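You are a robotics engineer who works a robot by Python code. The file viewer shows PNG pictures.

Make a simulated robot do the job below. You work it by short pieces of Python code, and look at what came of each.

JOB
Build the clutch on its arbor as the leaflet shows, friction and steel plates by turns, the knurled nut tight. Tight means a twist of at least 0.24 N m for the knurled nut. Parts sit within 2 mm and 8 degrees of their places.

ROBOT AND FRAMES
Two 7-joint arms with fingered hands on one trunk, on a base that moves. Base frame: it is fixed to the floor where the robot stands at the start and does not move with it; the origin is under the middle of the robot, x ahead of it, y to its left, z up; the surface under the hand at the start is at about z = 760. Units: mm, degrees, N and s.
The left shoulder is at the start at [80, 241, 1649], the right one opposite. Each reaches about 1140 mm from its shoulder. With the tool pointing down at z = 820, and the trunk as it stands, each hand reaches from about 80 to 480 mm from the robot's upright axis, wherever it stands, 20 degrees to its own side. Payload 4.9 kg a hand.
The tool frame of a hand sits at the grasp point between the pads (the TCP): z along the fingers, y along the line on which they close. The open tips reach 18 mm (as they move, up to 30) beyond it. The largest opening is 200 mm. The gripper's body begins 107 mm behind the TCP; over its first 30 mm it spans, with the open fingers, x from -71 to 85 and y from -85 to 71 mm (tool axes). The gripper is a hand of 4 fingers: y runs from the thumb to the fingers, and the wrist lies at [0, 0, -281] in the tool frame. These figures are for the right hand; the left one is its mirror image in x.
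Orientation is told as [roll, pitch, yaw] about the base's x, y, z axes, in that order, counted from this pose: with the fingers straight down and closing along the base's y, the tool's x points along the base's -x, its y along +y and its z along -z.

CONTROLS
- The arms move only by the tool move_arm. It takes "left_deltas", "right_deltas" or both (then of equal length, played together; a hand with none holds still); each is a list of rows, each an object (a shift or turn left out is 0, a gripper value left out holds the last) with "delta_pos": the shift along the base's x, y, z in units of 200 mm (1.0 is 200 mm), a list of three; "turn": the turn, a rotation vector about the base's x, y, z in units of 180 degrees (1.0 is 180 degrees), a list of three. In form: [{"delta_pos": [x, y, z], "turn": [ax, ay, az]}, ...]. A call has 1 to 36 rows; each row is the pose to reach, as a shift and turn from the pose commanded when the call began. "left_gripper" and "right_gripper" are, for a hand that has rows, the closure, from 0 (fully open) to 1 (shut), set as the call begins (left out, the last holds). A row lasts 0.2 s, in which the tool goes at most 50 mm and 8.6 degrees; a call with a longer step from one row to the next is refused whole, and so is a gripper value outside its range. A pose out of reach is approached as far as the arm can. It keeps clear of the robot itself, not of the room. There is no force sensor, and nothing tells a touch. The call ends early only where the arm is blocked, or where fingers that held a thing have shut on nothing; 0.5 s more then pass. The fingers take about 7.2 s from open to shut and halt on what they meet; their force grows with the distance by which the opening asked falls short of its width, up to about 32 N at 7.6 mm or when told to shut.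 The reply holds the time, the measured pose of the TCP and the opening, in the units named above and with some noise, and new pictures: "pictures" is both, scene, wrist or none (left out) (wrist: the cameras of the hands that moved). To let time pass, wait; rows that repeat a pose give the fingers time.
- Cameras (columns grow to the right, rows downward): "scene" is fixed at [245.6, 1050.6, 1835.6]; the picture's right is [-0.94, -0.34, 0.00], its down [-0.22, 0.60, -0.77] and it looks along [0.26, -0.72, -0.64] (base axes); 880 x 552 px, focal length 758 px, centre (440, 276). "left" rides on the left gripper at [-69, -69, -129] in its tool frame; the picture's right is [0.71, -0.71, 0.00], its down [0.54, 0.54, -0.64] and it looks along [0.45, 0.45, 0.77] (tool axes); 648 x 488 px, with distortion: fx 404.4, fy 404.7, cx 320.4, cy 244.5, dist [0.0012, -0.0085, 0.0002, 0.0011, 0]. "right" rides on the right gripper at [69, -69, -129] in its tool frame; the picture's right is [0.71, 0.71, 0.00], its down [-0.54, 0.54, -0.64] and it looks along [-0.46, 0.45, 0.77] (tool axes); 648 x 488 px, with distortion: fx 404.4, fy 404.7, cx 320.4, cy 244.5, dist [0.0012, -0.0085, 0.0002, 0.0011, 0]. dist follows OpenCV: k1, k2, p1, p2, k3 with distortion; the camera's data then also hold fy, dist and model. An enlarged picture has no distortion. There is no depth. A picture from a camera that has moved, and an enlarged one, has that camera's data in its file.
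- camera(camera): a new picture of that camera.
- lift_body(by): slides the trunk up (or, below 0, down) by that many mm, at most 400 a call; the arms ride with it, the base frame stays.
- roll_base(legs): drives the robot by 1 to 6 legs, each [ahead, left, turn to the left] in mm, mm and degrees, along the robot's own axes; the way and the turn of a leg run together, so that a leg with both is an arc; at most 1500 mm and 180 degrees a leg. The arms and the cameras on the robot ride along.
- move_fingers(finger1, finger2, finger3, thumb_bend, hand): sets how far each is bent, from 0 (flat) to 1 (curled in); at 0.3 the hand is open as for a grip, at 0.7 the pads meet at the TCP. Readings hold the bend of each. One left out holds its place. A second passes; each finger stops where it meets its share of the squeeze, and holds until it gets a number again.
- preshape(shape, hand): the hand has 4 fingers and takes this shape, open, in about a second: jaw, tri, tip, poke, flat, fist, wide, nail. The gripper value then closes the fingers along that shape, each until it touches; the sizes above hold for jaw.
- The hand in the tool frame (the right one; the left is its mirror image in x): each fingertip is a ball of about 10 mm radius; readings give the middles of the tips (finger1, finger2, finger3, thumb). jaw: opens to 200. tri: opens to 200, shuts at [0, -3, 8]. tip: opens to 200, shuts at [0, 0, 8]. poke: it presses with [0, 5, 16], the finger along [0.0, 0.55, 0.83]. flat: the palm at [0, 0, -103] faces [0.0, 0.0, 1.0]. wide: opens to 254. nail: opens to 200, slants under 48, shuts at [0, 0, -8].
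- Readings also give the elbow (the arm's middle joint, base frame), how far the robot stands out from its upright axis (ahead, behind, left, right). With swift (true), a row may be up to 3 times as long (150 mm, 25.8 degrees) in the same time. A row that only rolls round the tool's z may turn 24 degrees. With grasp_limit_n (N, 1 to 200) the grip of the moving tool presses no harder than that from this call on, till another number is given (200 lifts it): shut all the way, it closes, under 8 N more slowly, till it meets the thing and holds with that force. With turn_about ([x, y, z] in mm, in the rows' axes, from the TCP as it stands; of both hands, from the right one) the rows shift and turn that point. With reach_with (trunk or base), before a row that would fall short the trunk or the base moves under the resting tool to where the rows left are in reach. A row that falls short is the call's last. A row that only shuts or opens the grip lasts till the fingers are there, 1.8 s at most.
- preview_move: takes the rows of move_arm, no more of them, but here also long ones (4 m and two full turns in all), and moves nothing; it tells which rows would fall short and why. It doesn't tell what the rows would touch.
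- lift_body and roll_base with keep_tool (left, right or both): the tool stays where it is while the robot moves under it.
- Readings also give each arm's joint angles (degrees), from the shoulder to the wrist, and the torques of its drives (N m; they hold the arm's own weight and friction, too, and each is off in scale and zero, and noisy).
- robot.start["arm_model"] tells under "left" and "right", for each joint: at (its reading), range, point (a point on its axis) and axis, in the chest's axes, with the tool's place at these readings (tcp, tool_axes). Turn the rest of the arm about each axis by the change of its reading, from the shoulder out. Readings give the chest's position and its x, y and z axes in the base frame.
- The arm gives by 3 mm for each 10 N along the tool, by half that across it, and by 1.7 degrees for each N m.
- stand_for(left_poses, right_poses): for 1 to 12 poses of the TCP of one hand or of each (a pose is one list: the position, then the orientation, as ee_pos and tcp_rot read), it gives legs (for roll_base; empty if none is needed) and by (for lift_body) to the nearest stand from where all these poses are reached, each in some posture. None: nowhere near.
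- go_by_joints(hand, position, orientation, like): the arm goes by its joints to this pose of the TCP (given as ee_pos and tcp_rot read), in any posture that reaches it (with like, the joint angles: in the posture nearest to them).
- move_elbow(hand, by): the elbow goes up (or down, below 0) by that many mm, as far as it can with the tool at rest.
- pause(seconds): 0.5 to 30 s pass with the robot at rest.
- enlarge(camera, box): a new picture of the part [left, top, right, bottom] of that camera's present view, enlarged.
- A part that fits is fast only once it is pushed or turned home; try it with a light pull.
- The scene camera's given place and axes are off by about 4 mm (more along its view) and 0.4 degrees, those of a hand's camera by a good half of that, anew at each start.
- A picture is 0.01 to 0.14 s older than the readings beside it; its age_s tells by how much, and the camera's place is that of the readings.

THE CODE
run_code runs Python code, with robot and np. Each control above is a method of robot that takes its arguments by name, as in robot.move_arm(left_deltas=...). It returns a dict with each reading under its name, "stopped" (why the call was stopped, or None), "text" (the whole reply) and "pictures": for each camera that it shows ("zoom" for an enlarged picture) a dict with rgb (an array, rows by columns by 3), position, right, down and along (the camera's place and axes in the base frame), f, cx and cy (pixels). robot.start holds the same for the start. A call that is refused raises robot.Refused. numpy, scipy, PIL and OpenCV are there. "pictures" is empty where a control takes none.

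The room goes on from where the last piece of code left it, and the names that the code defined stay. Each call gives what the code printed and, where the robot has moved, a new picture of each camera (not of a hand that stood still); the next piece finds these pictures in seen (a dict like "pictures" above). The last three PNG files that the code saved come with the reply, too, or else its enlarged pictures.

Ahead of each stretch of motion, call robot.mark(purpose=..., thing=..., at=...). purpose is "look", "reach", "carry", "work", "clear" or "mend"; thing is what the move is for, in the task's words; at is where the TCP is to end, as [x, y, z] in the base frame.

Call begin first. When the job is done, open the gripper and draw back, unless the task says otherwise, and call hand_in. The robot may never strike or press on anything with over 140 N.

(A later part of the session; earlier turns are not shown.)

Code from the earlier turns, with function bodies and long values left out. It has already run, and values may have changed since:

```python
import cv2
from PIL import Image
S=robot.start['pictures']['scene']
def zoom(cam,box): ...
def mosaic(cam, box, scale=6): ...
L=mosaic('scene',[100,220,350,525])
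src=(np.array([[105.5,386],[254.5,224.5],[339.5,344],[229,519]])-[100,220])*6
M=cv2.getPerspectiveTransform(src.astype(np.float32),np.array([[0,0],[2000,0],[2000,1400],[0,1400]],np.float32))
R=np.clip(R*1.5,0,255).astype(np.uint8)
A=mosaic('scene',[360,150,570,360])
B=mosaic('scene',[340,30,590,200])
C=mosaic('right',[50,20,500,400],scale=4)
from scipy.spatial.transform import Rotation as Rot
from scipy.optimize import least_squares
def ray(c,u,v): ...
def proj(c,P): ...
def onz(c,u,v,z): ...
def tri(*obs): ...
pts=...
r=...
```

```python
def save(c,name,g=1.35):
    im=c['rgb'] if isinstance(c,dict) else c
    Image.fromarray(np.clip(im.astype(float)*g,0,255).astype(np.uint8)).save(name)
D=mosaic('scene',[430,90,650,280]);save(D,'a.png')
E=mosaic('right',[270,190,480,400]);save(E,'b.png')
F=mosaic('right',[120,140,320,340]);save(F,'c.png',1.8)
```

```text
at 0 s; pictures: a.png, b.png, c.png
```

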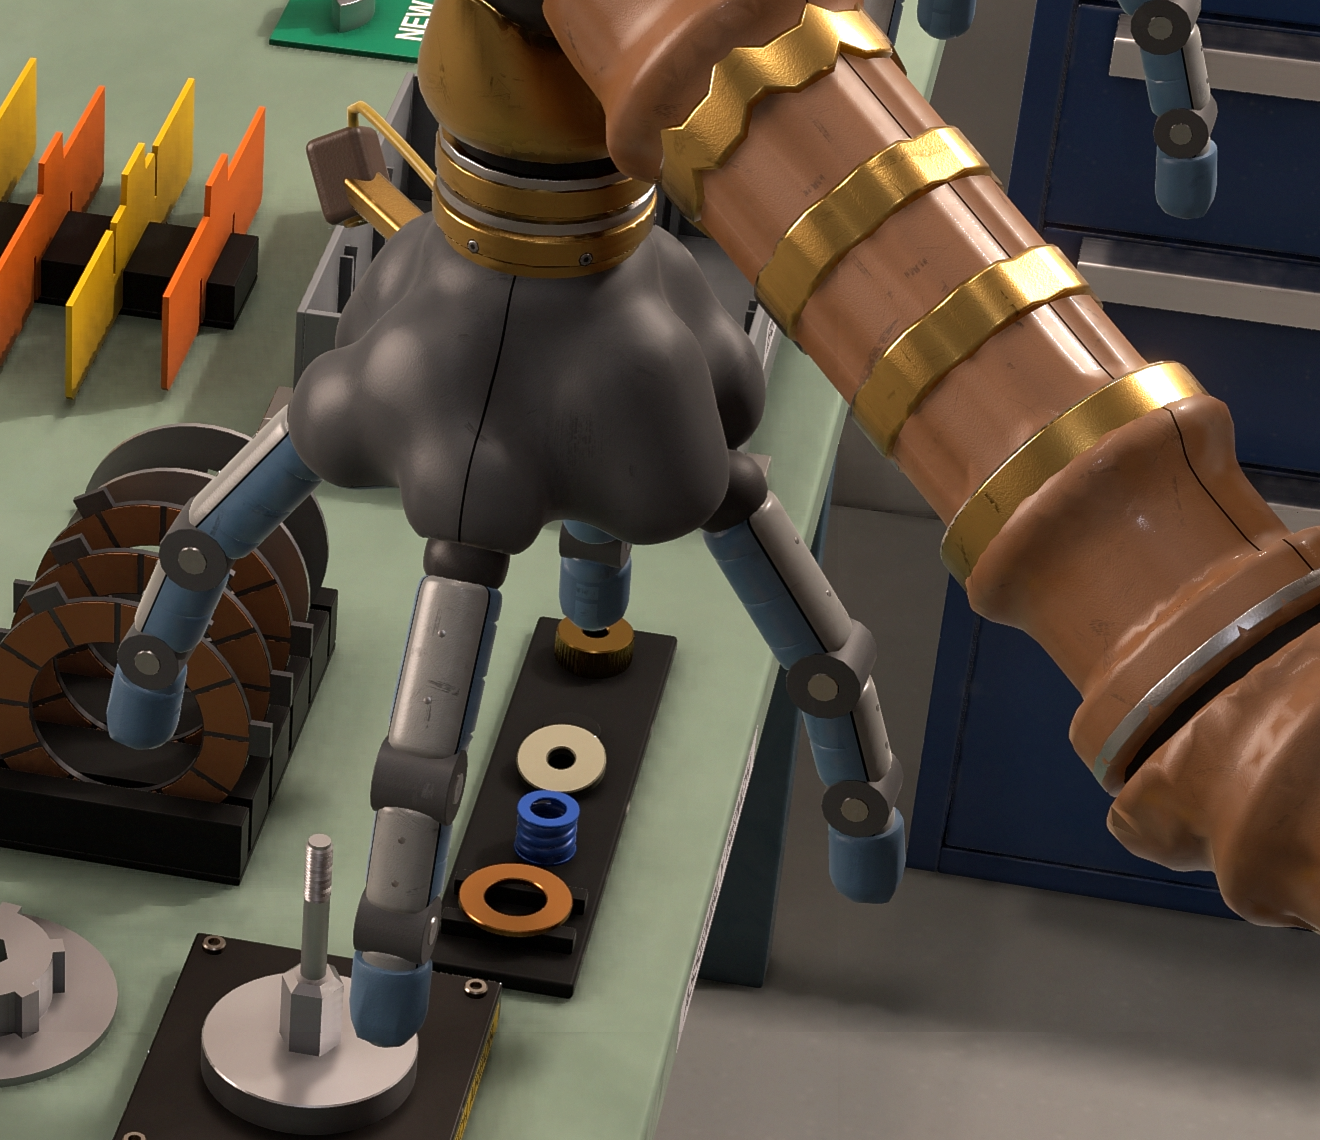

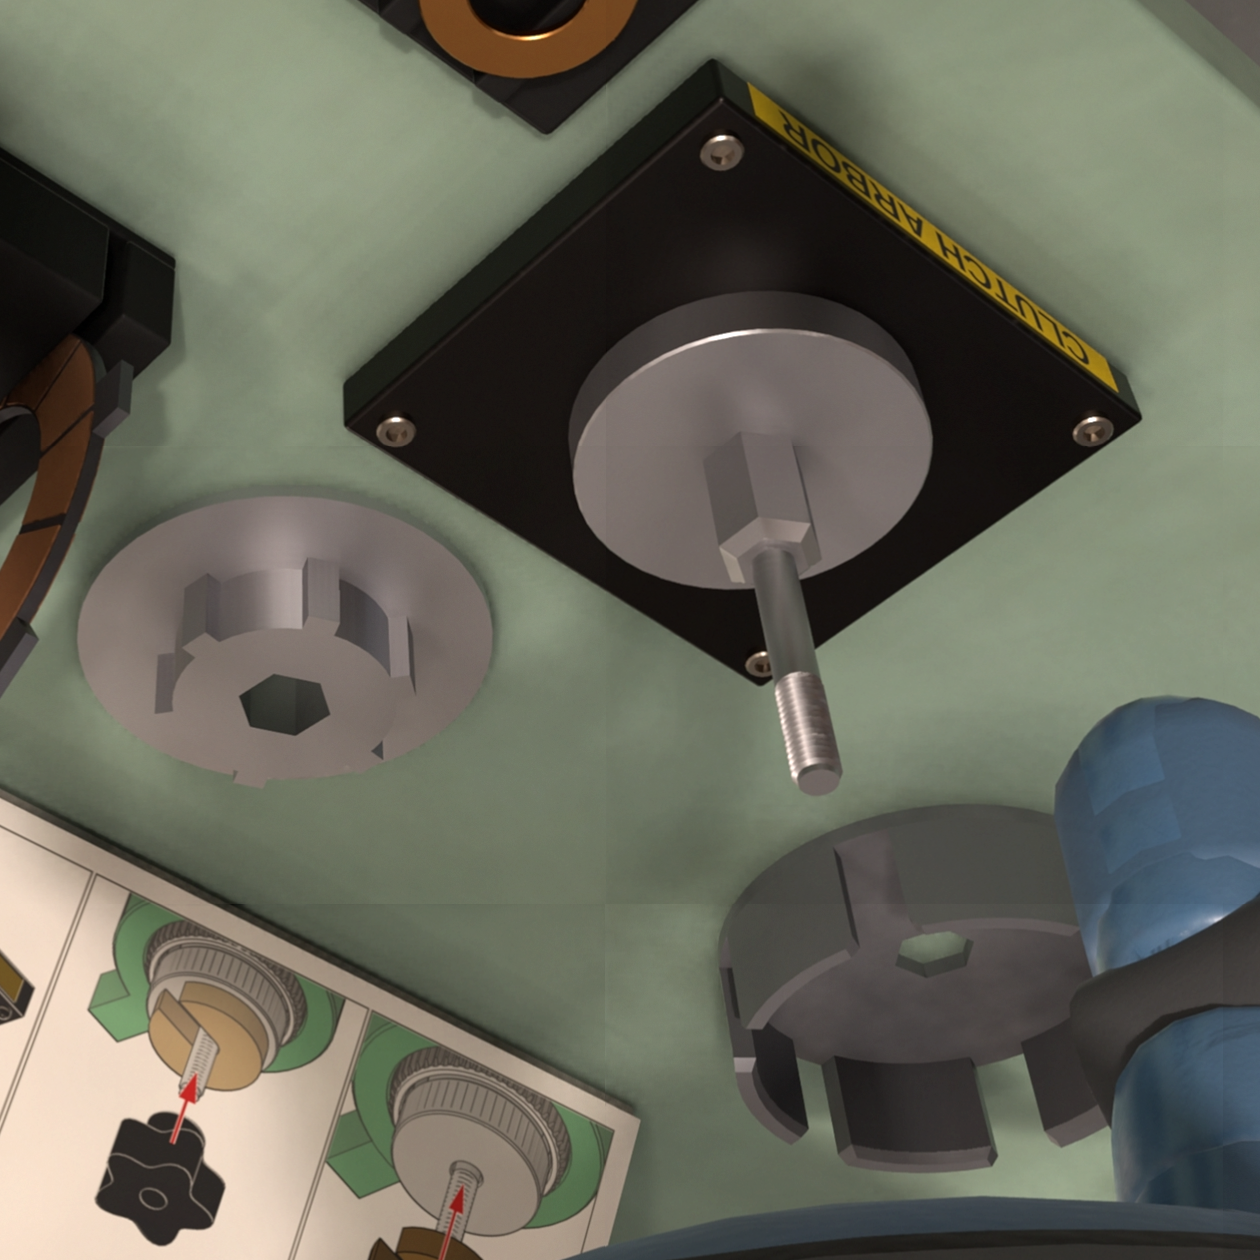

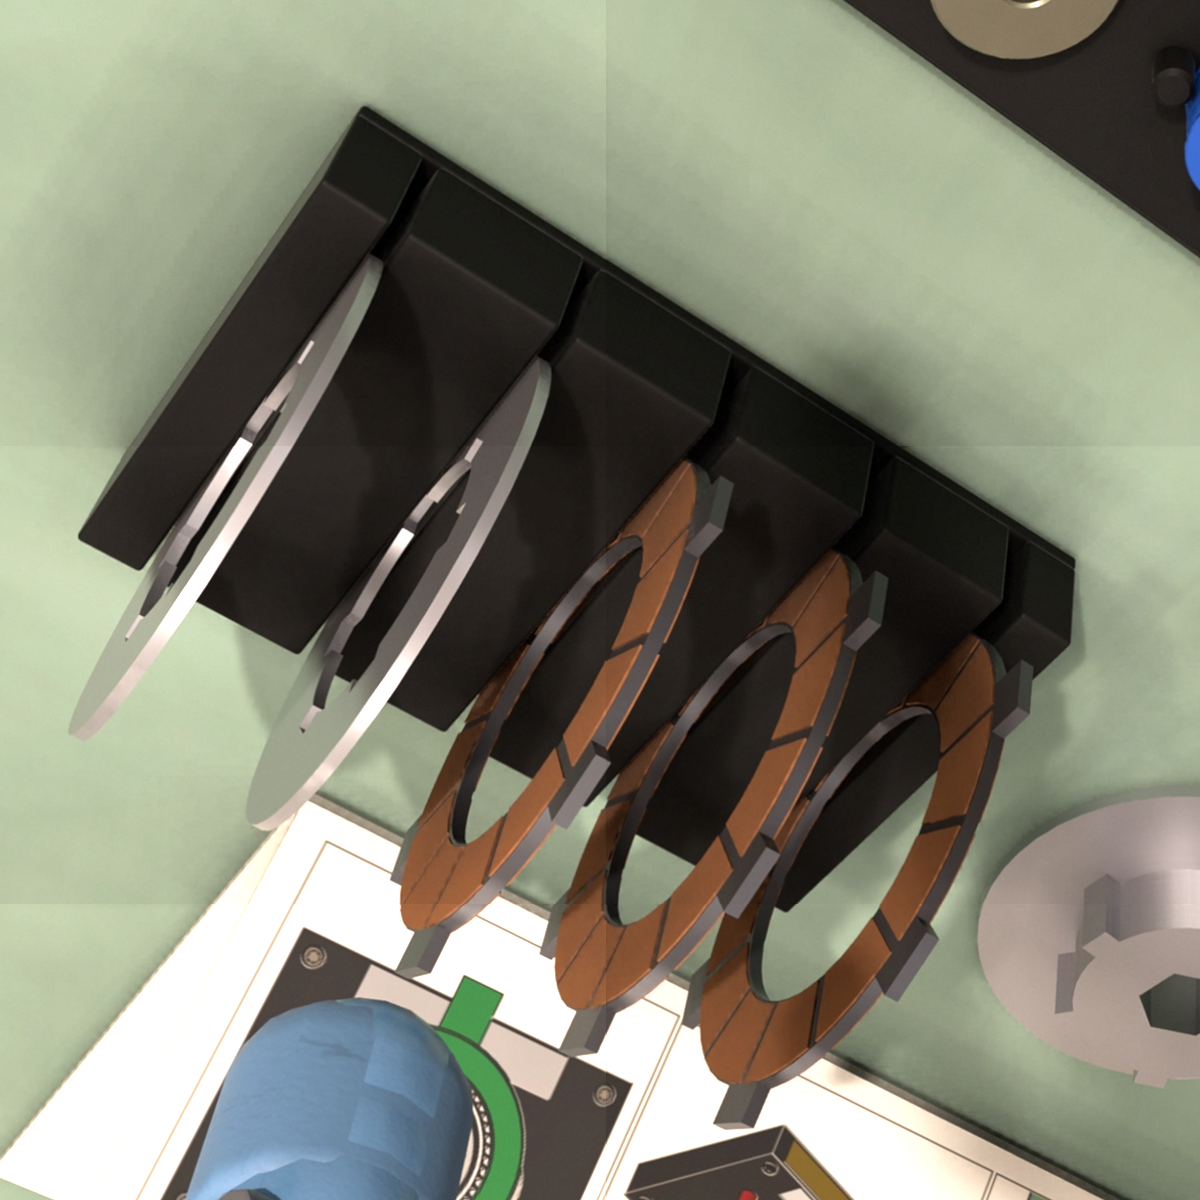

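```python
for c in (A,B,D,L): c['name']='scene'
for c in (C,E,F): c['name']='right'
COR={k:np.zeros(6) for k in ('scene','left','right')}
def cal(c,cor=None,extra=None):
    k=(COR if cor is None else cor)[c['name']]
    R=np.stack([c['right'],c['down'],c['along']],1)
    U,_,Vt=np.linalg.svd(R);R=U@Vt
    p=np.array(c['position'])+R@k[3:]
    R=R@Rot.from_rotvec(np.radians(k[:3])).as_matrix()
    if extra is not None:
        R=Rot.from_rotvec(np.radians(extra[:3])).as_matrix()@R;p=p+extra[3:]
    d=dict(c);d.update(position=p,right=R[:,0],down=R[:,1],along=R[:,2]);return d
OBS=[] # (cam, landmark, u, v, sigma_px, view id)
for k,(a,c) in pts.items():
    OBS.append((A,k,*a,1.5,None));OBS.append((C,k,*c,1.5,'r0'))
FIX=[] # (cam, xyz, u, v, sigma)
R0=np.diag([-1.,1,-1])
def Rof(rpy): return Rot.from_euler('xyz',rpy,degrees=True).as_matrix()@R0
def rpyof(R): return Rot.from_matrix(R@R0).as_euler('xyz',degrees=True)
st=robot.start
tl=np.array(st['left_ee_pos'])+np.array(st['left_fingertips'])@Rof(st['left_tcp_rot']).T
tr=np.array(st['right_ee_pos'])+np.array(st['right_fingertips'])@Rof(st['right_tcp_rot']).T
print(tl,proj(D,tl),proj(D,tr),proj(C,tr))
for P,uv in zip([tl[0],tl[1],tl[2],tl[3],tr[0]],[(141,716),(388,1010),(864,869),(594,598),(1185,191)]): FIX.append((D,P,*uv,4))
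LM={k:tri((A,*a),(C,*c))[0] for k,(a,c) in pts.items()}
EX={}
def bundle(verbose=True):
    names=sorted({o[1] for o in OBS});views=sorted({o[5] for o in OBS if o[5]})
    cams=['scene','left','right']
    x0=np.concatenate([COR[k] for k in cams]+[LM[n] for n in names]+[EX.get(v,np.zeros(6)) for v in views])
    def unpack(x):
        cor={k:x[6*i:6*i+6] for i,k in enumerate(cams)}
        lm={n:x[18+3*i:21+3*i] for i,n in enumerate(names)}
        o=18+3*len(names)
        ex={v:x[o+6*i:o+6*i+6] for i,v in enumerate(views)}
        return cor,lm,ex
    def res(x):
        cor,lm,ex=unpack(x);r=[];cache={}
        for c,n,u,v,s,vid in OBS:
            if id(c) not in cache: cache[id(c)]=cal(c,cor,ex.get(vid))
            r+=list((proj(cache[id(c)],lm[n])[0]-[u,v])/s)
        for c,P,u,v,s in FIX: r+=list((proj(cal(c,cor),P)[0]-[u,v])/s)
        r+=list(cor['scene']/[.4,.4,.4,4,4,7])
        for k in('left','right'): r+=list(cor[k]/[.25,.25,.25,2.3,2.3,3.5])
        for v in views: r+=list(ex[v]/[.07,.07,.07,.3,.3,.3])
        zs=[lm[k][2] for k in('s1','s2','s3','s4')]
        r+=list((np.array(zs)-np.mean(zs))/0.05)
        r+=list((np.mean([lm[k][:2] for k in('s1','s2','s3','s4')],0)-lm['arbtop'][:2])/0.1)
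        return np.array(r)
    s=least_squares(res,x0,loss='soft_l1',f_scale=2)
    cor,lm,ex=unpack(s.x);COR.update(cor);LM.update(lm);EX.update(ex)
    if verbose:
        cov=np.linalg.inv(s.jac.T@s.jac);sd=np.sqrt(np.diag(cov));c2,l2,_=unpack(sd)
        print('rms',np.sqrt(np.mean(s.fun**2)),'max',np.abs(s.fun).max())
        for k in cams: print(k,COR[k],'+-',c2[k])
        for n in names: print(n,LM[n],'+-',l2[n])
    return s
s=bundle()
print('red',onz(cal(B),246,685,778))
def pv(hand,p,rpy,cur=None):
    cur=cur or st
    d=(np.array(p)-cur[hand+'_ee_pos'])/200
    t=Rot.from_matrix(Rof(rpy)@Rof(cur[hand+'_tcp_rot']).T).as_rotvec()/np.pi
    return robot.preview_move(**{hand+'_deltas':[{'delta_pos':list(d),'turn':list(t)}]})['text']
for h,p in [('left',[702,1,785]),('left',[607,-211,800]),('left',[743,-224,780]),('right',[607,-211,800]),('right',[700,-530,850]),('right',[1035,-631,780])]:
    print(h,p,pv(h,p,[0,0,0]))
print(robot.stand_for(right_poses=[[1035,-631,780,0,0,0],[607,-211,800,0,0,0],[607,-211,920,0,0,0]]))
```

```text
[[ 606.79  -23.38 1054.81]
 [ 495.79   87.43 1055.99]
 [ 386.09  -23.46 1055.39]
 [ 496.98 -133.57 1054.91]] [[ 160.22  715.36]
 [ 407.71 1004.41]
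 [ 883.67  863.55]
 [ 608.13  595.22]] [[1196.76  182.54]
 [ 833.11  268.98]
 [ 610.74   87.84]
 [ 956.83    6.75]] [[2119.09 -124.12]
 [1647.45 1230.26]
 [ 502.03 1225.42]
 [ -10.39 -116.68]]
rms 0.2811883529694053 max 0.6642948440617147
scene [ 0.02  0.18 -0.24  1.55 -0.32  2.07] +- [0.13 0.12 0.16 2.85 2.93 5.06]
left [-0. -0.  0. -0.  0. -0.] +- [0.25 0.25 0.25 2.3  2.3  3.5 ]
right [ 0.    0.02 -0.04 -1.17  1.17  1.  ] +- [0.19 0.18 0.15 2.03 2.01 2.1 ]
arbtop [ 603.73 -213.75  879.22] +- [1.21 2.44 1.99]
bask [698.67  -2.53 764.74] +- [1.64 2.7  2.74]
hub [ 738.96 -226.59  784.81] +- [1.62 2.65 2.45]
nut [ 577.46 -523.07  782.26] +- [1.44 2.93 2.57]
s1 [ 659.46 -270.08  779.2 ] +- [1.39 2.54 2.27]
s2 [ 558.23 -278.65  779.2 ] +- [1.18 2.44 2.26]
s3 [ 547.8  -157.41  779.2 ] +- [1.18 2.45 2.26]
s4 [ 649.44 -148.86  779.2 ] +- [1.37 2.53 2.27]
spr [ 560.31 -386.25  788.27] +- [1.24 2.54 2.26]
thr [ 559.28 -337.67  779.32] +- [1.23 2.5  2.25]
wash [ 567.73 -436.08  778.47] +- [1.31 2.65 2.38]
red [1028.75 -632.82  778.  ]
left [702, 1, 785] left hand would fall short: row 1 (row 1: the arm is stretched; short by 24.0 mm and 0.0 degrees; the last pose is in reach with the trunk moved by -150.0 mm; with reach_with the robot looks for a place from which the rows are in reach)
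left fingertips at the last pose, as now bent (base frame): [[812.0, 2.0, 778.0], [702.0, 112.0, 777.0], [592.0, 2.0, 777.0], [702.0, -108.0, 778.0]]
left [607, -211, 800] left hand would fall short: row 1 (row 1: the arm is stretched; short by 36.0 mm and 0.0 degrees; the last pose is in reach with the trunk moved by -50.0 mm; with reach_with the robot looks for a place from which the rows are in reach)
left fingertips at the last pose, as now bent (base frame): [[717.0, -210.0, 793.0], [607.0, -100.0, 792.0], [497.0, -210.0, 792.0], [607.0, -320.0, 793.0]]
left [743, -224, 780] left hand would fall short: row 1 (row 1: the arm is stretched; short by 138.0 mm and 0.0 degrees; the last pose is in reach with the trunk moved by -300.0 mm; with reach_with the robot looks for a place from which the rows are in reach)
left fingertips at the last pose, as now bent (base frame): [[853.0, -223.0, 773.0], [743.0, -113.0, 772.0], [633.0, -223.0, 772.0], [743.0, -333.0, 773.0]]
right [607, -211, 800] every row is in reach
right fingertips at the last pose, as now bent (base frame): [[497.0, -209.0, 793.0], [606.0, -100.0, 793.0], [715.0, -209.0, 793.0], [606.0, -319.0, 793.0]]
right [700, -530, 850] every row is in reach
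right fingertips at the last pose, as now bent (base frame): [[590.0, -528.0, 843.0], [699.0, -419.0, 843.0], [808.0, -528.0, 843.0], [699.0, -638.0, 843.0]]
right [1035, -631, 780] right hand would fall short: row 1 (row 1: the arm is stretched; short by 326.0 mm and 0.0 degrees; no clear posture reaches the last pose from here; it does with the base 450.0 mm ahead and 0.0 to the left and the trunk moved by -150.0; with reach_with the robot looks for a place from which the rows are in reach)
right fingertips at the last pose, as now bent (base frame): [[925.0, -629.0, 773.0], [1034.0, -520.0, 773.0], [1143.0, -629.0, 773.0], [1034.0, -739.0, 773.0]]
{'stopped': None, 'text': 'legs: [[450.0, -225.0, 0.0]]\nby: -200.0', 'legs': [[450.0, -225.0, 0.0]], 'by': -200.0, 'pictures': {}}
at 0 s; pictures: scene
```

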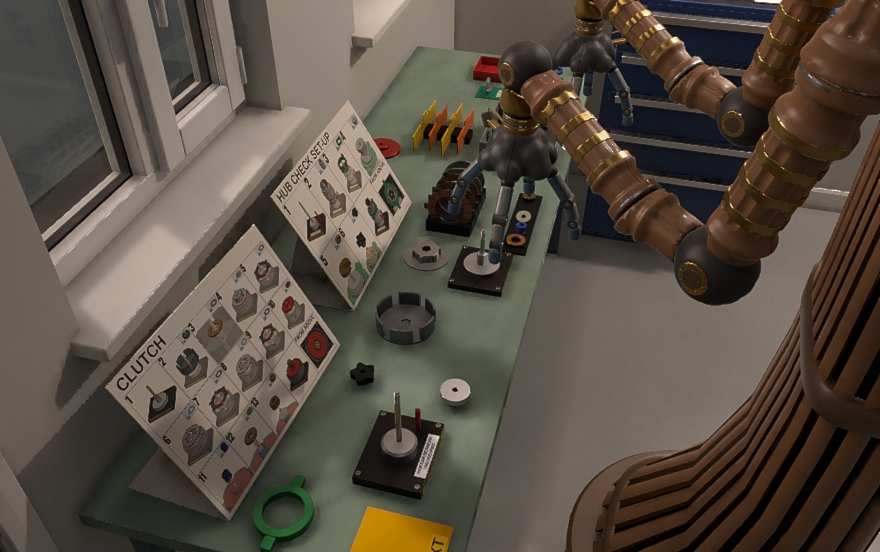

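```python
S['name']='scene'
Rr=robot.start['pictures']['right'];Rr['name']='right'
Ll=robot.start['pictures']['left'];Ll['name']='left'
cS,cA,cB,cC,cE,cF=[cal(x) for x in (S,A,B,C,E,F)]
print('edge',onz(cA,940,1258,760),onz(cA,1200,250,760),onz(cal(Ll),395,0,760),onz(cal(Ll),120,331,760))
print('back edge',onz(cB,467,97,760),onz(cB,135,550,760))
print('leaf2 bottom',onz(cS,352,310,760),onz(cS,411.5,202,760),'leaf1',onz(cS,229,519,760),onz(cS,339.5,344,760))
print('leaf2 back', onz(cC,275,1262,760), onz(cC,487,1012,760),onz(cC,1305,1422,760), 'leaf1 back',onz(cS,128.5,487.5,760))
# top corners: intersect with the vertical plane through the side
def onplane(c,u,v,p,n):
    o,d=ray(c,u,v);return o+d*((np.array(p)-o)@n)/(d@n)
b0,b1=onz(cS,352,310,760),onz(cS,411.5,202,760);n=(b1-b0)/np.linalg.norm(b1-b0)
print('leaf2 top',onplane(cS,271,198,b0,n),onplane(cS,348,100,b1,n))
def topview(c,ctr,z,half,ppm=8):
    # rectified view from above: picture up = +x, left = +y
    n=int(2*half*ppm);g=(np.arange(n)+.5)/ppm-half
    X=ctr[0]-g[:,None]+0*g[None,:];Y=ctr[1]-g[None,:]+0*g[:,None]
    uv=proj(c,np.stack([X.ravel(),Y.ravel(),np.full(X.size,z)],1)).reshape(n,n,2).astype(np.float32)-0.5
    return cv2.remap(c['rgb'],uv[...,0],uv[...,1],cv2.INTER_CUBIC)
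save(topview(cS,(700,-300),760,600,1),'a.png')
def circ(c,uvs,z):
    P=np.array([onz(c,u,v,z)[:2] for u,v in uvs])
    s=least_squares(lambda x:np.linalg.norm(P-x[:2],axis=1)-x[2],[*P.mean(0),20]);return s.x
print('floor base',circ(cal(Ll),[(335,130),(380,30),(480,2),(560,45),(584,110),(360,210)],0),circ(cal(Ll),[(335,130),(380,30),(480,2),(560,45),(584,110),(360,210)],150))
for nme,a,e in [('base top corner -x+y',(850,851),(1139,417)),('base bottom -x+y',(846,884),(1127,377)),('base top -x-y',(921,622),(722,98)),('base top +x-y',(618,574),(345,427)),]:
    print(nme,tri((cA,*a),(cE,*e)))
```

```text
edge [456.8   15.92 760.  ] [ 514.42 -601.03  760.  ] [470.02 -94.49 760.  ] [415.17 541.32 760.  ]
back edge [ 1194.59 -1333.76   760.  ] [1145.75 -763.08  760.  ]
leaf2 bottom [821.47  -2.88 760.  ] [ 854.41 -422.88  760.  ] leaf1 [792.77 517.54 760.  ] [801.54  97.91 760.  ]
leaf2 back [1047.75 -394.32  760.  ] [ 855.84 -410.2   760.  ] [817.96   8.03 760.  ] leaf1 back [980.99 524.25 760.  ]
leaf2 top [ 969.08    8.7  1014.84] [1004.64 -411.09 1018.77]
floor base [-126.97   17.72  381.58] [-39.66   3.68 333.57]
base top corner -x+y (array([ 538.45, -151.35,  776.19]), [array([ 0.34, -0.01,  0.1 ]), array([-0.34,  0.01, -0.1 ])])
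base bottom -x+y (array([ 538.37, -149.91,  761.6 ]), [array([ 0.07, -0.  ,  0.02]), array([-0.07,  0.  , -0.02])])
base top -x-y (array([ 550.58, -287.62,  776.62]), [array([-0.04,  0.  , -0.01]), array([ 0.04, -0.  ,  0.01])])
base top +x-y (array([ 668.33, -276.75,  776.02]), [array([ 0.28, -0.03,  0.15]), array([-0.28,  0.03, -0.15])])
at 0 s; pictures: a.png
```

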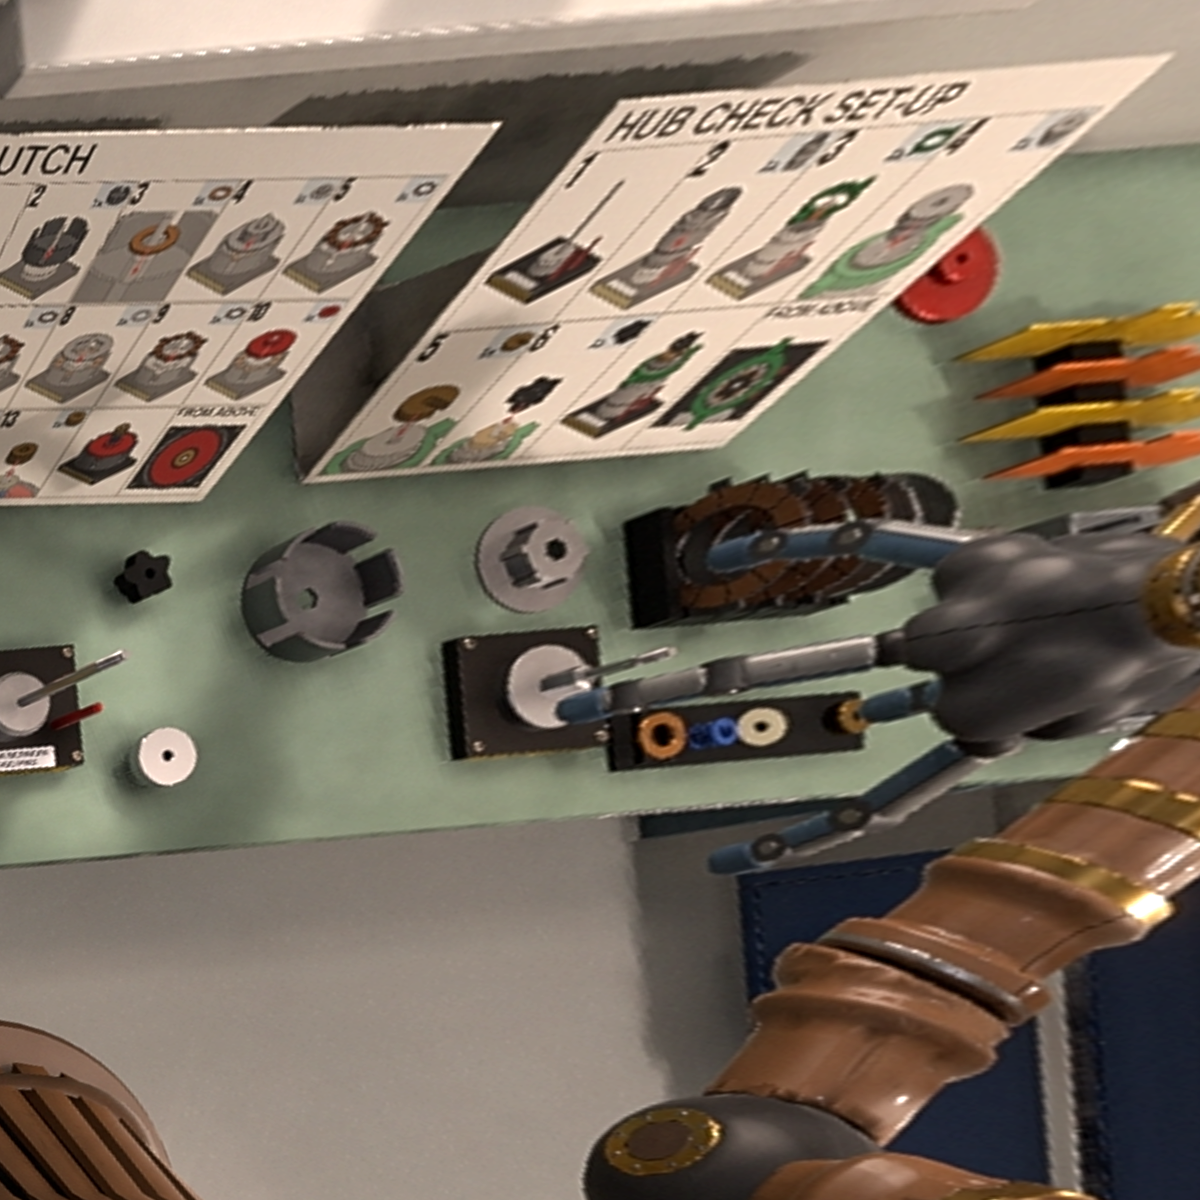

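```python
from scipy.ndimage import map_coordinates,gaussian_filter1d
def arc(r,z,a0=0,a1=360,n=None):
    n=n or max(4,int(abs(a1-a0)/57.3*r/1.0))
    a=np.radians(np.linspace(a0,a1,n));return np.stack([r*np.cos(a),r*np.sin(a),np.full(n,z)],1)
def seg(p,q,n=10): return np.linspace(p,q,n)
def pol(r,a,z): return np.array([r*np.cos(np.radians(a)),r*np.sin(np.radians(a)),z])
def Rz(a): return Rot.from_euler('z',a,degrees=True).as_matrix()
def hexa(af,z,a=0,n=10):
    r=af/np.sqrt(3);return [seg(pol(r,a+60*i,z),pol(r,a+60*i+60,z),n) for i in range(6)]
def place(curves,p,R):
    if np.isscalar(R): R=Rz(R)
    return [c@R.T+np.array(p) for c in curves]
def edgefit(fn,x0,cams,ranges=(8,5,3,3),prior=None,thr=1.2,verbose=True):
    # fn(x,i) -> list of polylines for camera i
    x=np.array(x0,float);ims=[cv2.GaussianBlur(np.sqrt(c['rgb'].astype(np.float32))*16,(0,0),0.9) for c in cams]
    def mids(x,i):
        cs=fn(x,i);return np.concatenate([c[1:-1] for c in cs]),np.concatenate([c[2:]-c[:-2] for c in cs])
    for rg in ranges:
        T=[]
        for i,c in enumerate(cams):
            P,t=mids(x,i);uv=proj(c,P);tt=proj(c,P+0.01*t)-uv;tt/=np.linalg.norm(tt,axis=1)[:,None]+1e-12
            nn=np.stack([-tt[:,1],tt[:,0]],1);rr=rg*c.get('rs',1);ss=np.arange(-rr-1,rr+1.01,0.25)
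            g=0
            pr=np.zeros((len(uv),len(ss),3))
            for o in(-1.5,0,1.5):
                q=uv[:,None]+nn[:,None]*ss[None,:,None]+o*tt[:,None]-0.5
                pr+=np.stack([map_coordinates(ims[i][...,k],[q[...,1],q[...,0]],order=1,mode='nearest') for k in range(3)],-1)/3
            g=np.linalg.norm(gaussian_filter1d(pr,2,axis=1,order=1),axis=2)*4
            gw=g*np.exp(-0.5*(ss/(rr*1.0))**2)
            lm=np.zeros_like(g,bool);lm[:,1:-1]=(g[:,1:-1]>=g[:,:-2])&(g[:,1:-1]>=g[:,2:]);lm[:,:4]=0;lm[:,-4:]=0
            j=np.argmax(gw*lm,1);ar=np.arange(len(j));H,W=c['rgb'].shape[:2]
            ok=lm[ar,j]&(g[ar,j]>thr)&(uv[:,0]>3)&(uv[:,1]>3)&(uv[:,0]<W-3)&(uv[:,1]<H-3)
            if 'mask' in c: ok&=~c['mask'][np.clip(uv[:,1].astype(int),0,H-1),np.clip(uv[:,0].astype(int),0,W-1)]
            if 'vis' in c: ok&=c['vis'](P)
            T.append((ok,uv+nn*ss[j][:,None],nn,np.clip(g[ar,j]/6,0.3,1)))
        def res(x):
            r=[(((proj(c,mids(x,i)[0])-T[i][1])*T[i][2]).sum(1)*T[i][3])[T[i][0]] for i,c in enumerate(cams)]
            r=np.concatenate(r);k=max(0.8,rg/4)
            r=np.sign(r)*k*np.sqrt(np.log1p((r/k)**2))
            pri=(x-np.array(x0))/(np.array(prior) if prior is not None else 20)
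            return np.concatenate([r,pri])
        s=least_squares(res,x,diff_step=None,x_scale=1.0);x=s.x
    if verbose: print('fit',x,'n',[int(t[0].sum()) for t in T],'med',round(float(np.median(np.abs(s.fun))),2))
    return x
def overlay(c,curves,pad=40,size=800,g=1.4,col=(0,255,0)):
    uv=proj(c,np.concatenate(curves));lo=uv.min(0)-pad;hi=uv.max(0)+pad;ct=(lo+hi)/2;s=size/(hi-lo).max()
    M=np.array([[s,0,size/2-s*(ct[0]-.5)-.5],[0,s,size/2-s*(ct[1]-.5)-.5]])
    im=np.clip(cv2.warpAffine(c['rgb'],M,(size,size),flags=cv2.INTER_CUBIC).astype(float)*g,0,255).astype(np.uint8)
    for cu in curves:
        q=(proj(c,cu)-ct)*s+size/2-.5
        for p in q: cv2.circle(im,tuple(np.round(p*16).astype(int)),12,col,-1,cv2.LINE_AA,4)
    return im
def show(ims,name,cols=2):
    ims=list(ims)
    while len(ims)%cols: ims.append(ims[0]*0)
    Image.fromarray(np.vstack([np.hstack(ims[i:i+cols]) for i in range(0,len(ims),cols)])).save(name)
def az(c,p): d=np.array(c['position'])[:2]-np.array(p)[:2];return np.degrees(np.arctan2(d[1],d[0]))
def arbor_m(x,c):
    X,Y,a,zd,rd,af,zh,zt,rs=x;v=az(c,(604,-214))
    cs=[arc(rd,zd,v+100,v+165,40),arc(rd,zd,v+195,v+260,40),arc(rd,zd,v-80,v+80,80)]
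    r=af/np.sqrt(3)
    for i in range(6):
        if np.cos(np.radians(5+60*i-v))>-0.4: cs.append(seg(pol(r,a+60*i,zd),pol(r,a+60*i,zh),25))
        if np.cos(np.radians(35+60*i-v))>0.2:
            cs+= [hexa(af,zd,a)[i],hexa(af,zh,a)[i]]
    for sg in(-90,90): cs.append(seg(pol(rs,v+sg,zh+8),pol(rs,v+sg,zt-30),25))
    cs.append(arc(rs-0.7,zt,0,360,24))
    return place(cs,(X,Y,0),0)
cams=[cA,cE]
xa=edgefit(lambda x,i:arbor_m(x,cams[i]),[603.7,-213.8,5,789,36,18,816,879,4.3],cams)
ims=[overlay(c,arbor_m(xa,c)) for c in cams]
print(np.array([onz(cE,u,v,784.8) for u,v in [(240,696),(274,674),(319,683),(330,713),(295,736),(249,727)]]))
for u,v in [(240,696),(274,674),(319,683),(330,713),(295,736),(249,727),(305,625),(336,634),(184,648),(207,635),(155,712),(234,783),(262,788),(411,677),(260,628),(175,690)]:
    d=onz(cE,u,v,784.8)-LM['hub'];print('hub',u,v,np.hypot(*d[:2]).round(1),np.degrees(np.arctan2(d[1],d[0])).round(1))
for u,v in [(243,1041),(246,1019),(279,1010),(307,1026),(304,1049),(272,1058),(153,1125),(180,1146),(321,1156),(358,1139),(196,940),(232,926),(364,935),(391,948)]:
    d=onz(cA,u,v,764.7)-LM['bask'];print('bask',u,v,np.hypot(*d[:2]).round(1),np.degrees(np.arctan2(d[1],d[0])).round(1))
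show(ims,'a.png')
```

```text
fit [ 603.55 -213.33    5.5   790.03   39.89   19.86  817.42  880.22    4.78] n [337, 323] med 0.25
[[ 744.45 -236.5   784.8 ]
 [ 732.76 -236.22  784.8 ]
 [ 727.28 -226.09  784.8 ]
 [ 733.18 -216.24  784.8 ]
 [ 745.51 -216.26  784.8 ]
 [ 751.21 -226.83  784.8 ]]
hub 240 696 11.3 -61.0
hub 274 674 11.5 -122.8
hub 319 683 11.7 177.5
hub 330 713 11.9 119.2
hub 295 736 12.2 57.6
hub 249 727 12.3 -1.1
hub 305 625 29.1 -145.2
hub 336 634 28.5 -161.4
hub 184 648 31.8 -85.4
hub 207 635 31.2 -98.7
hub 155 712 32.3 -40.0
hub 234 783 32.9 21.8
hub 262 788 32.8 34.8
hub 411 677 32.8 152.9
hub 260 628 28.2 -123.4
hub 175 690 27.4 -56.3
bask 243 1041 11.5 36.9
bask 246 1019 13.0 -16.4
bask 279 1010 12.4 -73.4
bask 307 1026 11.5 -137.8
bask 304 1049 12.3 164.4
bask 272 1058 11.8 106.2
bask 153 1125 59.7 68.5
bask 180 1146 62.3 81.3
bask 321 1156 61.5 126.4
bask 358 1139 58.8 140.1
bask 196 940 56.7 -38.4
bask 232 926 58.4 -52.7
bask 364 935 59.1 -99.6
bask 391 948 59.2 -111.0
at 0 s; pictures: a.png
```

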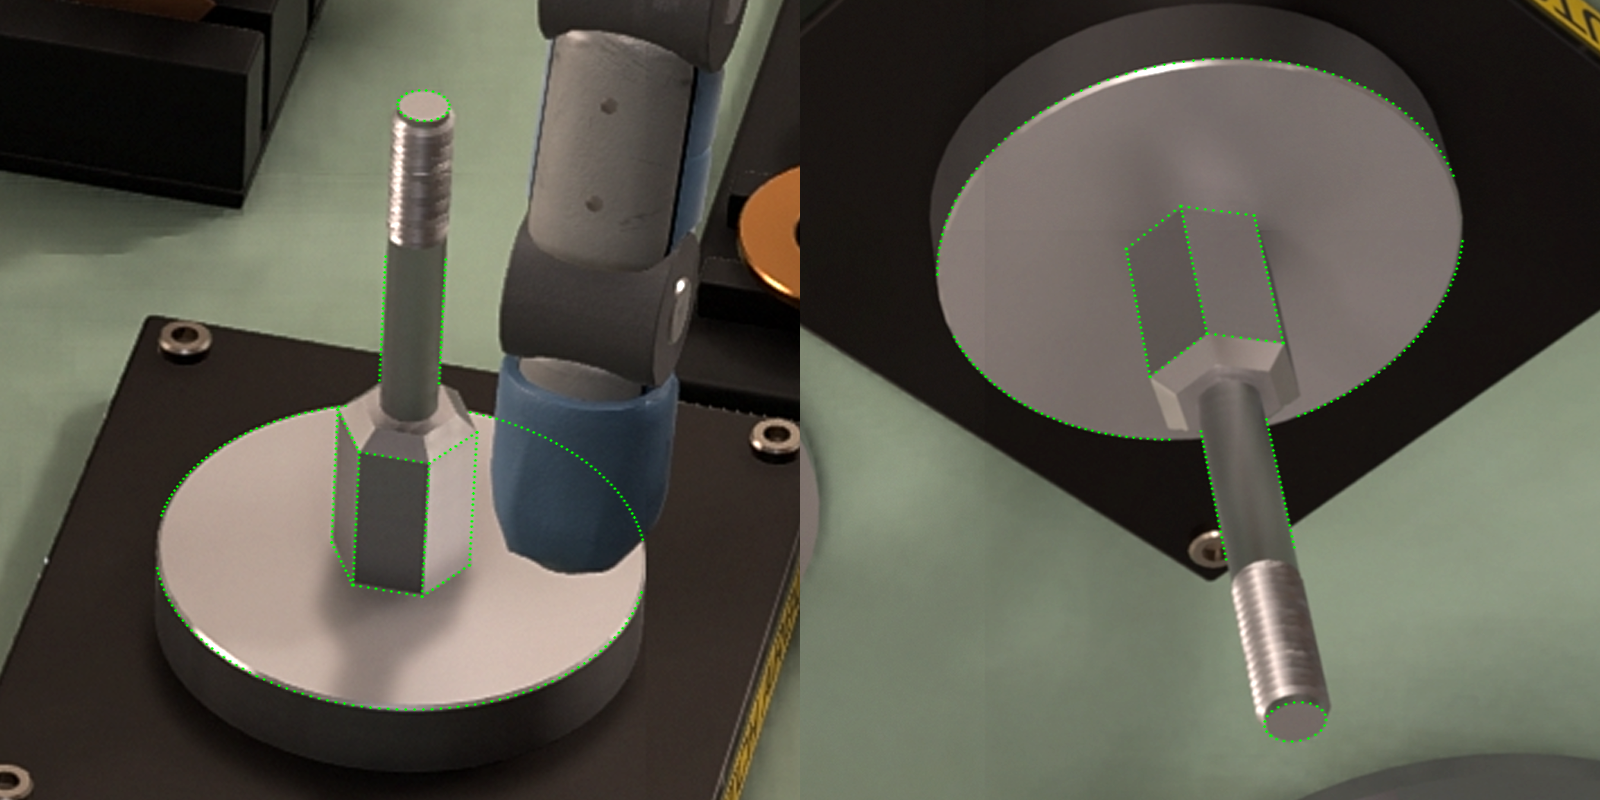

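```python
def angd(a,per=60): return (a+per/2)%per-per/2
BK=dict(ri=56.,ro=61.,h=35.,fl=4.,sw=7.,af=21.,ch=2.)
def basket_c(v,d=None):
    # local frame: z=0 underside, hex corners at 0, slots at 30; v = azimuth of the camera (local)
    d=d or BK;ri,ro,h,fl,sw,af,ch=[d[k] for k in('ri','ro','h','fl','sw','af','ch')]
    cs=hexa(af,fl)
    for i in range(6):
        a=60*i
        cs+=[arc(ro,h,a-20,a+20,24),arc(ri,fl,a-22,a+22,24),arc(ri+ch*.75,h,a-20,a+20,24)]
        for sg in(-1,1):
            for r in(ri,ro):
                cs.append(seg([np.sqrt(r*r-sw*sw),sg*sw,fl],[np.sqrt(r*r-sw*sw),sg*sw,h-3],16)@Rz(a+30).T)
    cs.append(arc(ro,0,v-85,v+85,80))
    return cs
def basket_in(P,m=0.35):
    d=BK;r=np.hypot(P[...,0],P[...,1]);a=np.radians(angd(np.degrees(np.arctan2(P[...,1],P[...,0]))-30));z=P[...,2]
    return ((r<d['ro']-m)&(z>m)&(z<d['fl']-m)&(r*np.cos(a)>d['af']/2+m))|((r<d['ro']-m)&(r>d['ri']+m)&(z>m)&(z<d['h']-m)&(np.abs(r*np.sin(a))>d['sw']+m))
HB=dict(rf=52.,tf=3.,rb=28.,rs=32.,sw=4.,h=24.,af=21.,ch=1.5)
def hub_c(v,d=None):
    d=d or HB;rf,tf,rb,rs,sw,h,af,ch=[d[k] for k in('rf','tf','rb','rs','sw','h','af','ch')]
    cs=hexa(af,h)+[arc(rf,tf,0,360,160),arc(rf,0,v-70,v+70,50)]
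    for i in range(6):
        a=60*i
        cs+=[arc(rb,h,a-20,a+20,14),arc(rb,tf,a-20,a+20,14)]
        for sg in(-1,1): cs.append(seg([rs,sg*sw,tf],[rs,sg*sw,h-ch],14)@Rz(a+30).T)
        cs.append(seg([rs,-sw,tf],[rs,sw,tf],8)@Rz(a+30).T)
    return cs
def hub_in(P,m=0.35):
    d=HB;r=np.hypot(P[...,0],P[...,1]);a=np.radians(angd(np.degrees(np.arctan2(P[...,1],P[...,0]))-30));z=P[...,2]
    return (r*np.cos(a)>d['af']/2+m)&(z>m)&(((r<d['rf']-m)&(z<d['tf']-m))|((z<d['h']-m)&((r<d['rb']-m)|((r*np.cos(a)<d['rs']-m)&(np.abs(r*np.sin(a))<d['sw']-m)))))
def withvis(c,solids):
    # solids: list of (inside fn, p, R)
    def vis(P):
        d=np.array(c['position'])-P;d/=np.linalg.norm(d,axis=1)[:,None]
        Q=P[:,None]+d[:,None]*np.arange(0.6,150,0.8)[None,:,None];hit=np.zeros(len(P),bool)
        for f,p,R in solids:
            if np.isscalar(R): R=Rz(R)
            hit|=f((Q-np.array(p))@R).any(1)
        return ~hit
    d=dict(c);d['vis']=vis;return d
def ovis(c,curves,**k):
    P=np.concatenate(curves)
    if 'vis' in c: P=P[c['vis'](P)]
    return overlay(c,[P],**k)
kb=list(BK)[:6];xb=np.array([698.7,-2.5,760.7,45]+[BK[k] for k in kb])
for it in range(2):
    cams=[withvis(c,[(basket_in,xb[:3],xb[3])]) for c in(cA,cE)]
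    fb=lambda x,i:place(basket_c(az(cams[i],(699,-2))-45,dict(BK,**dict(zip(kb,x[4:])))),x[:3],x[3])
    xb=edgefit(fb,xb,cams);BK.update(zip(kb,xb[4:]))
ims=[ovis(c,fb(xb,i)) for i,c in enumerate(cams)]
kh=list(HB)[:7];xh=np.array([739,-226.6,760.7,-2]+[HB[k] for k in kh])
for it in range(2):
    cams=[withvis(c,[(hub_in,xh[:3],xh[3])]) for c in(cA,cE)]
    fh=lambda x,i:place(hub_c(az(cams[i],(739,-226))+2,dict(HB,**dict(zip(kh,x[4:])))),x[:3],x[3])
    xh=edgefit(fh,xh,cams);HB.update(zip(kh,xh[4:]))
ims+=[ovis(c,fh(xh,i)) for i,c in enumerate(cams)]
show(ims,'a.png');print(BK,HB)
```

```text
fit [698.71  -1.9  760.63  43.65  55.69  61.85  37.67   4.71   8.02  20.56] n [660, 521] med 0.26
fit [698.71  -1.92 760.63  43.65  55.68  61.84  37.67   4.7    8.03  20.61] n [684, 529] med 0.25
fit [ 738.96 -226.24  764.81   -1.96   52.76    0.05   27.9    32.37    4.04   19.99   20.46] n [450, 438] med 0.29
fit [ 738.96 -226.25  764.82   -1.97   52.76    0.05   27.91   32.36    4.04   19.99   20.46] n [451, 441] med 0.27
{'ri': np.float64(55.67745599638134), 'ro': np.float64(61.84475469237612), 'h': np.float64(37.668296472262696), 'fl': np.float64(4.697348936340753), 'sw': np.float64(8.029450643209437), 'af': np.float64(20.6118898935612), 'ch': 2.0} {'rf': np.float64(52.75866514829202), 'tf': np.float64(0.04873336627748799), 'rb': np.float64(27.91139580761175), 'rs': np.float64(32.364805230747635), 'sw': np.float64(4.040274753694386), 'h': np.float64(19.98934924789272), 'af': np.float64(20.463043641740814), 'ch': 1.5}
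at 0 s; pictures: a.png
```

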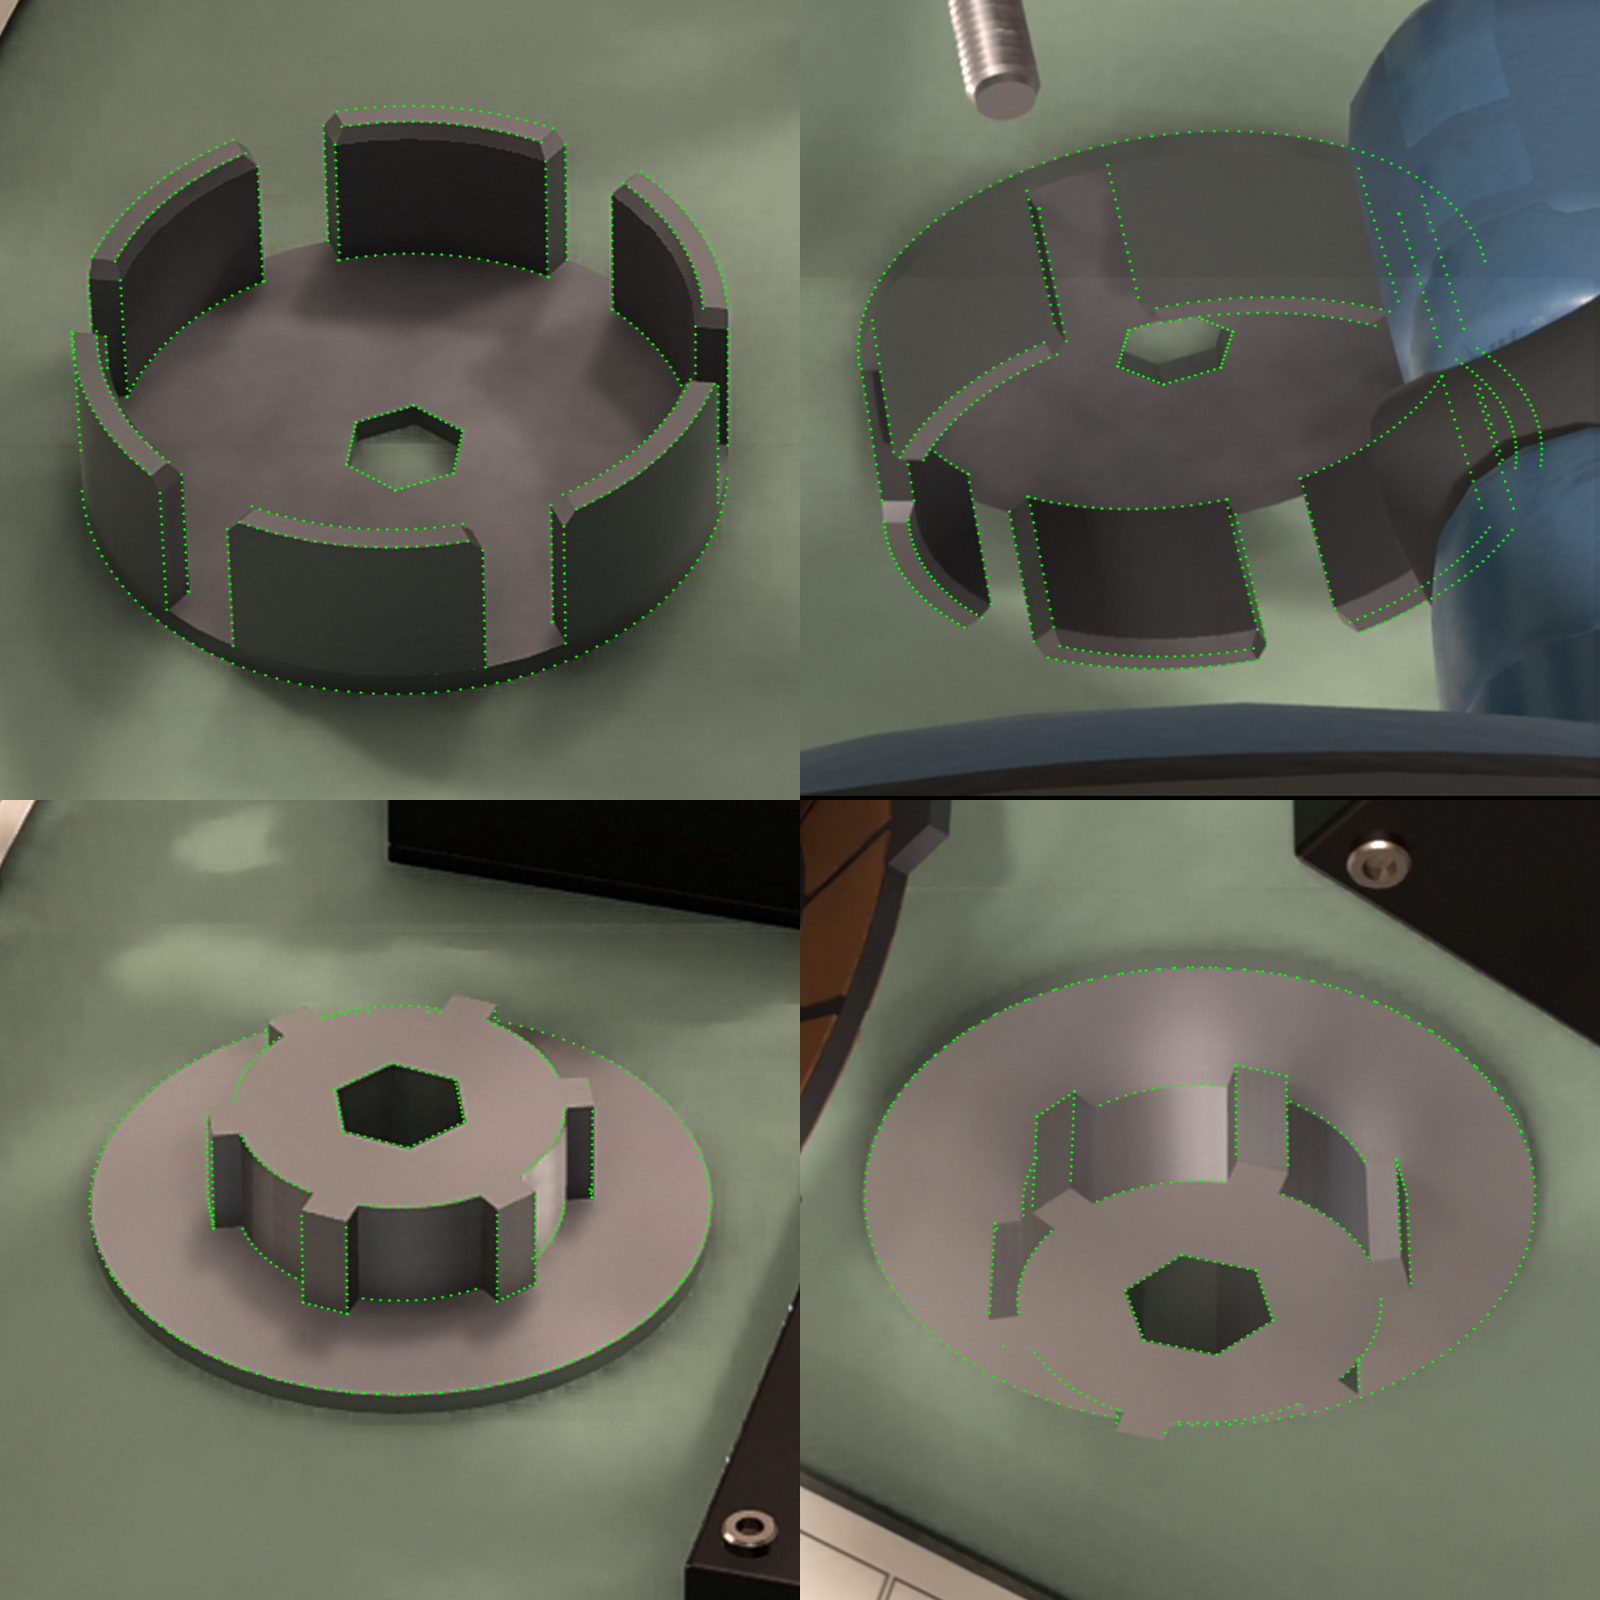

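```python
BK.update(ri=55.9,ro=62.,h=37.8,fl=4.8,sw=8.05,af=20.7,ch=2.5);HB.update(rf=52.9,tf=4.,rb=28.,rs=32.45,sw=4.05,h=24.,af=20.6,ch=0.3)
xh[2]=760.8
# friction plate 1 tabs seen in both
print(tri((cA,680,381),(cF,1014,701)),tri((cA,460,236),(cF,737,1122)))
print('rack top corner',tri((cA,659,466),(cF,1069,641)), 'bottom',tri((cA,659,523),(cF,1074,560)),onz(cF,365,107,760.7),onz(cA,394,482,760.7))
print('f2',tri((cA,489,185),(cF,580,1047)),'f3',tri((cA,511,139),(cF,413,971)))
G=mosaic('scene',[415,150,500,245]);G['name']='scene';cG=cal(G)
save(cv2.resize(G['rgb'],None,fx=2.4,fy=2.4,interpolation=cv2.INTER_CUBIC),'a.png',2)
```

```text
(array([ 667.34, -344.97,  821.77]), [array([ 0.32, -0.05,  0.2 ]), array([-0.32,  0.05, -0.2 ])]) (array([ 755.42, -336.73,  873.4 ]), [array([ 0.27, -0.07,  0.25]), array([-0.27,  0.07, -0.25])])
rack top corner (array([ 669.5 , -330.31,  789.96]), [array([-0.26,  0.03, -0.15]), array([ 0.26, -0.03,  0.15])]) bottom (array([ 668.95, -330.57,  762.47]), [array([ 0.01, -0.  ,  0.01]), array([-0.01,  0.  , -0.01])]) [ 685.2  -503.29  760.7 ] [ 777.42 -321.69  760.7 ]
f2 (array([ 757.17, -373.56,  874.44]), [array([ 0.47, -0.13,  0.45]), array([-0.47,  0.13, -0.45])]) f3 (array([ 761.01, -408.96,  874.32]), [array([ 0.71, -0.21,  0.71]), array([-0.71,  0.21, -0.71])])
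at 0 s; pictures: a.png
```

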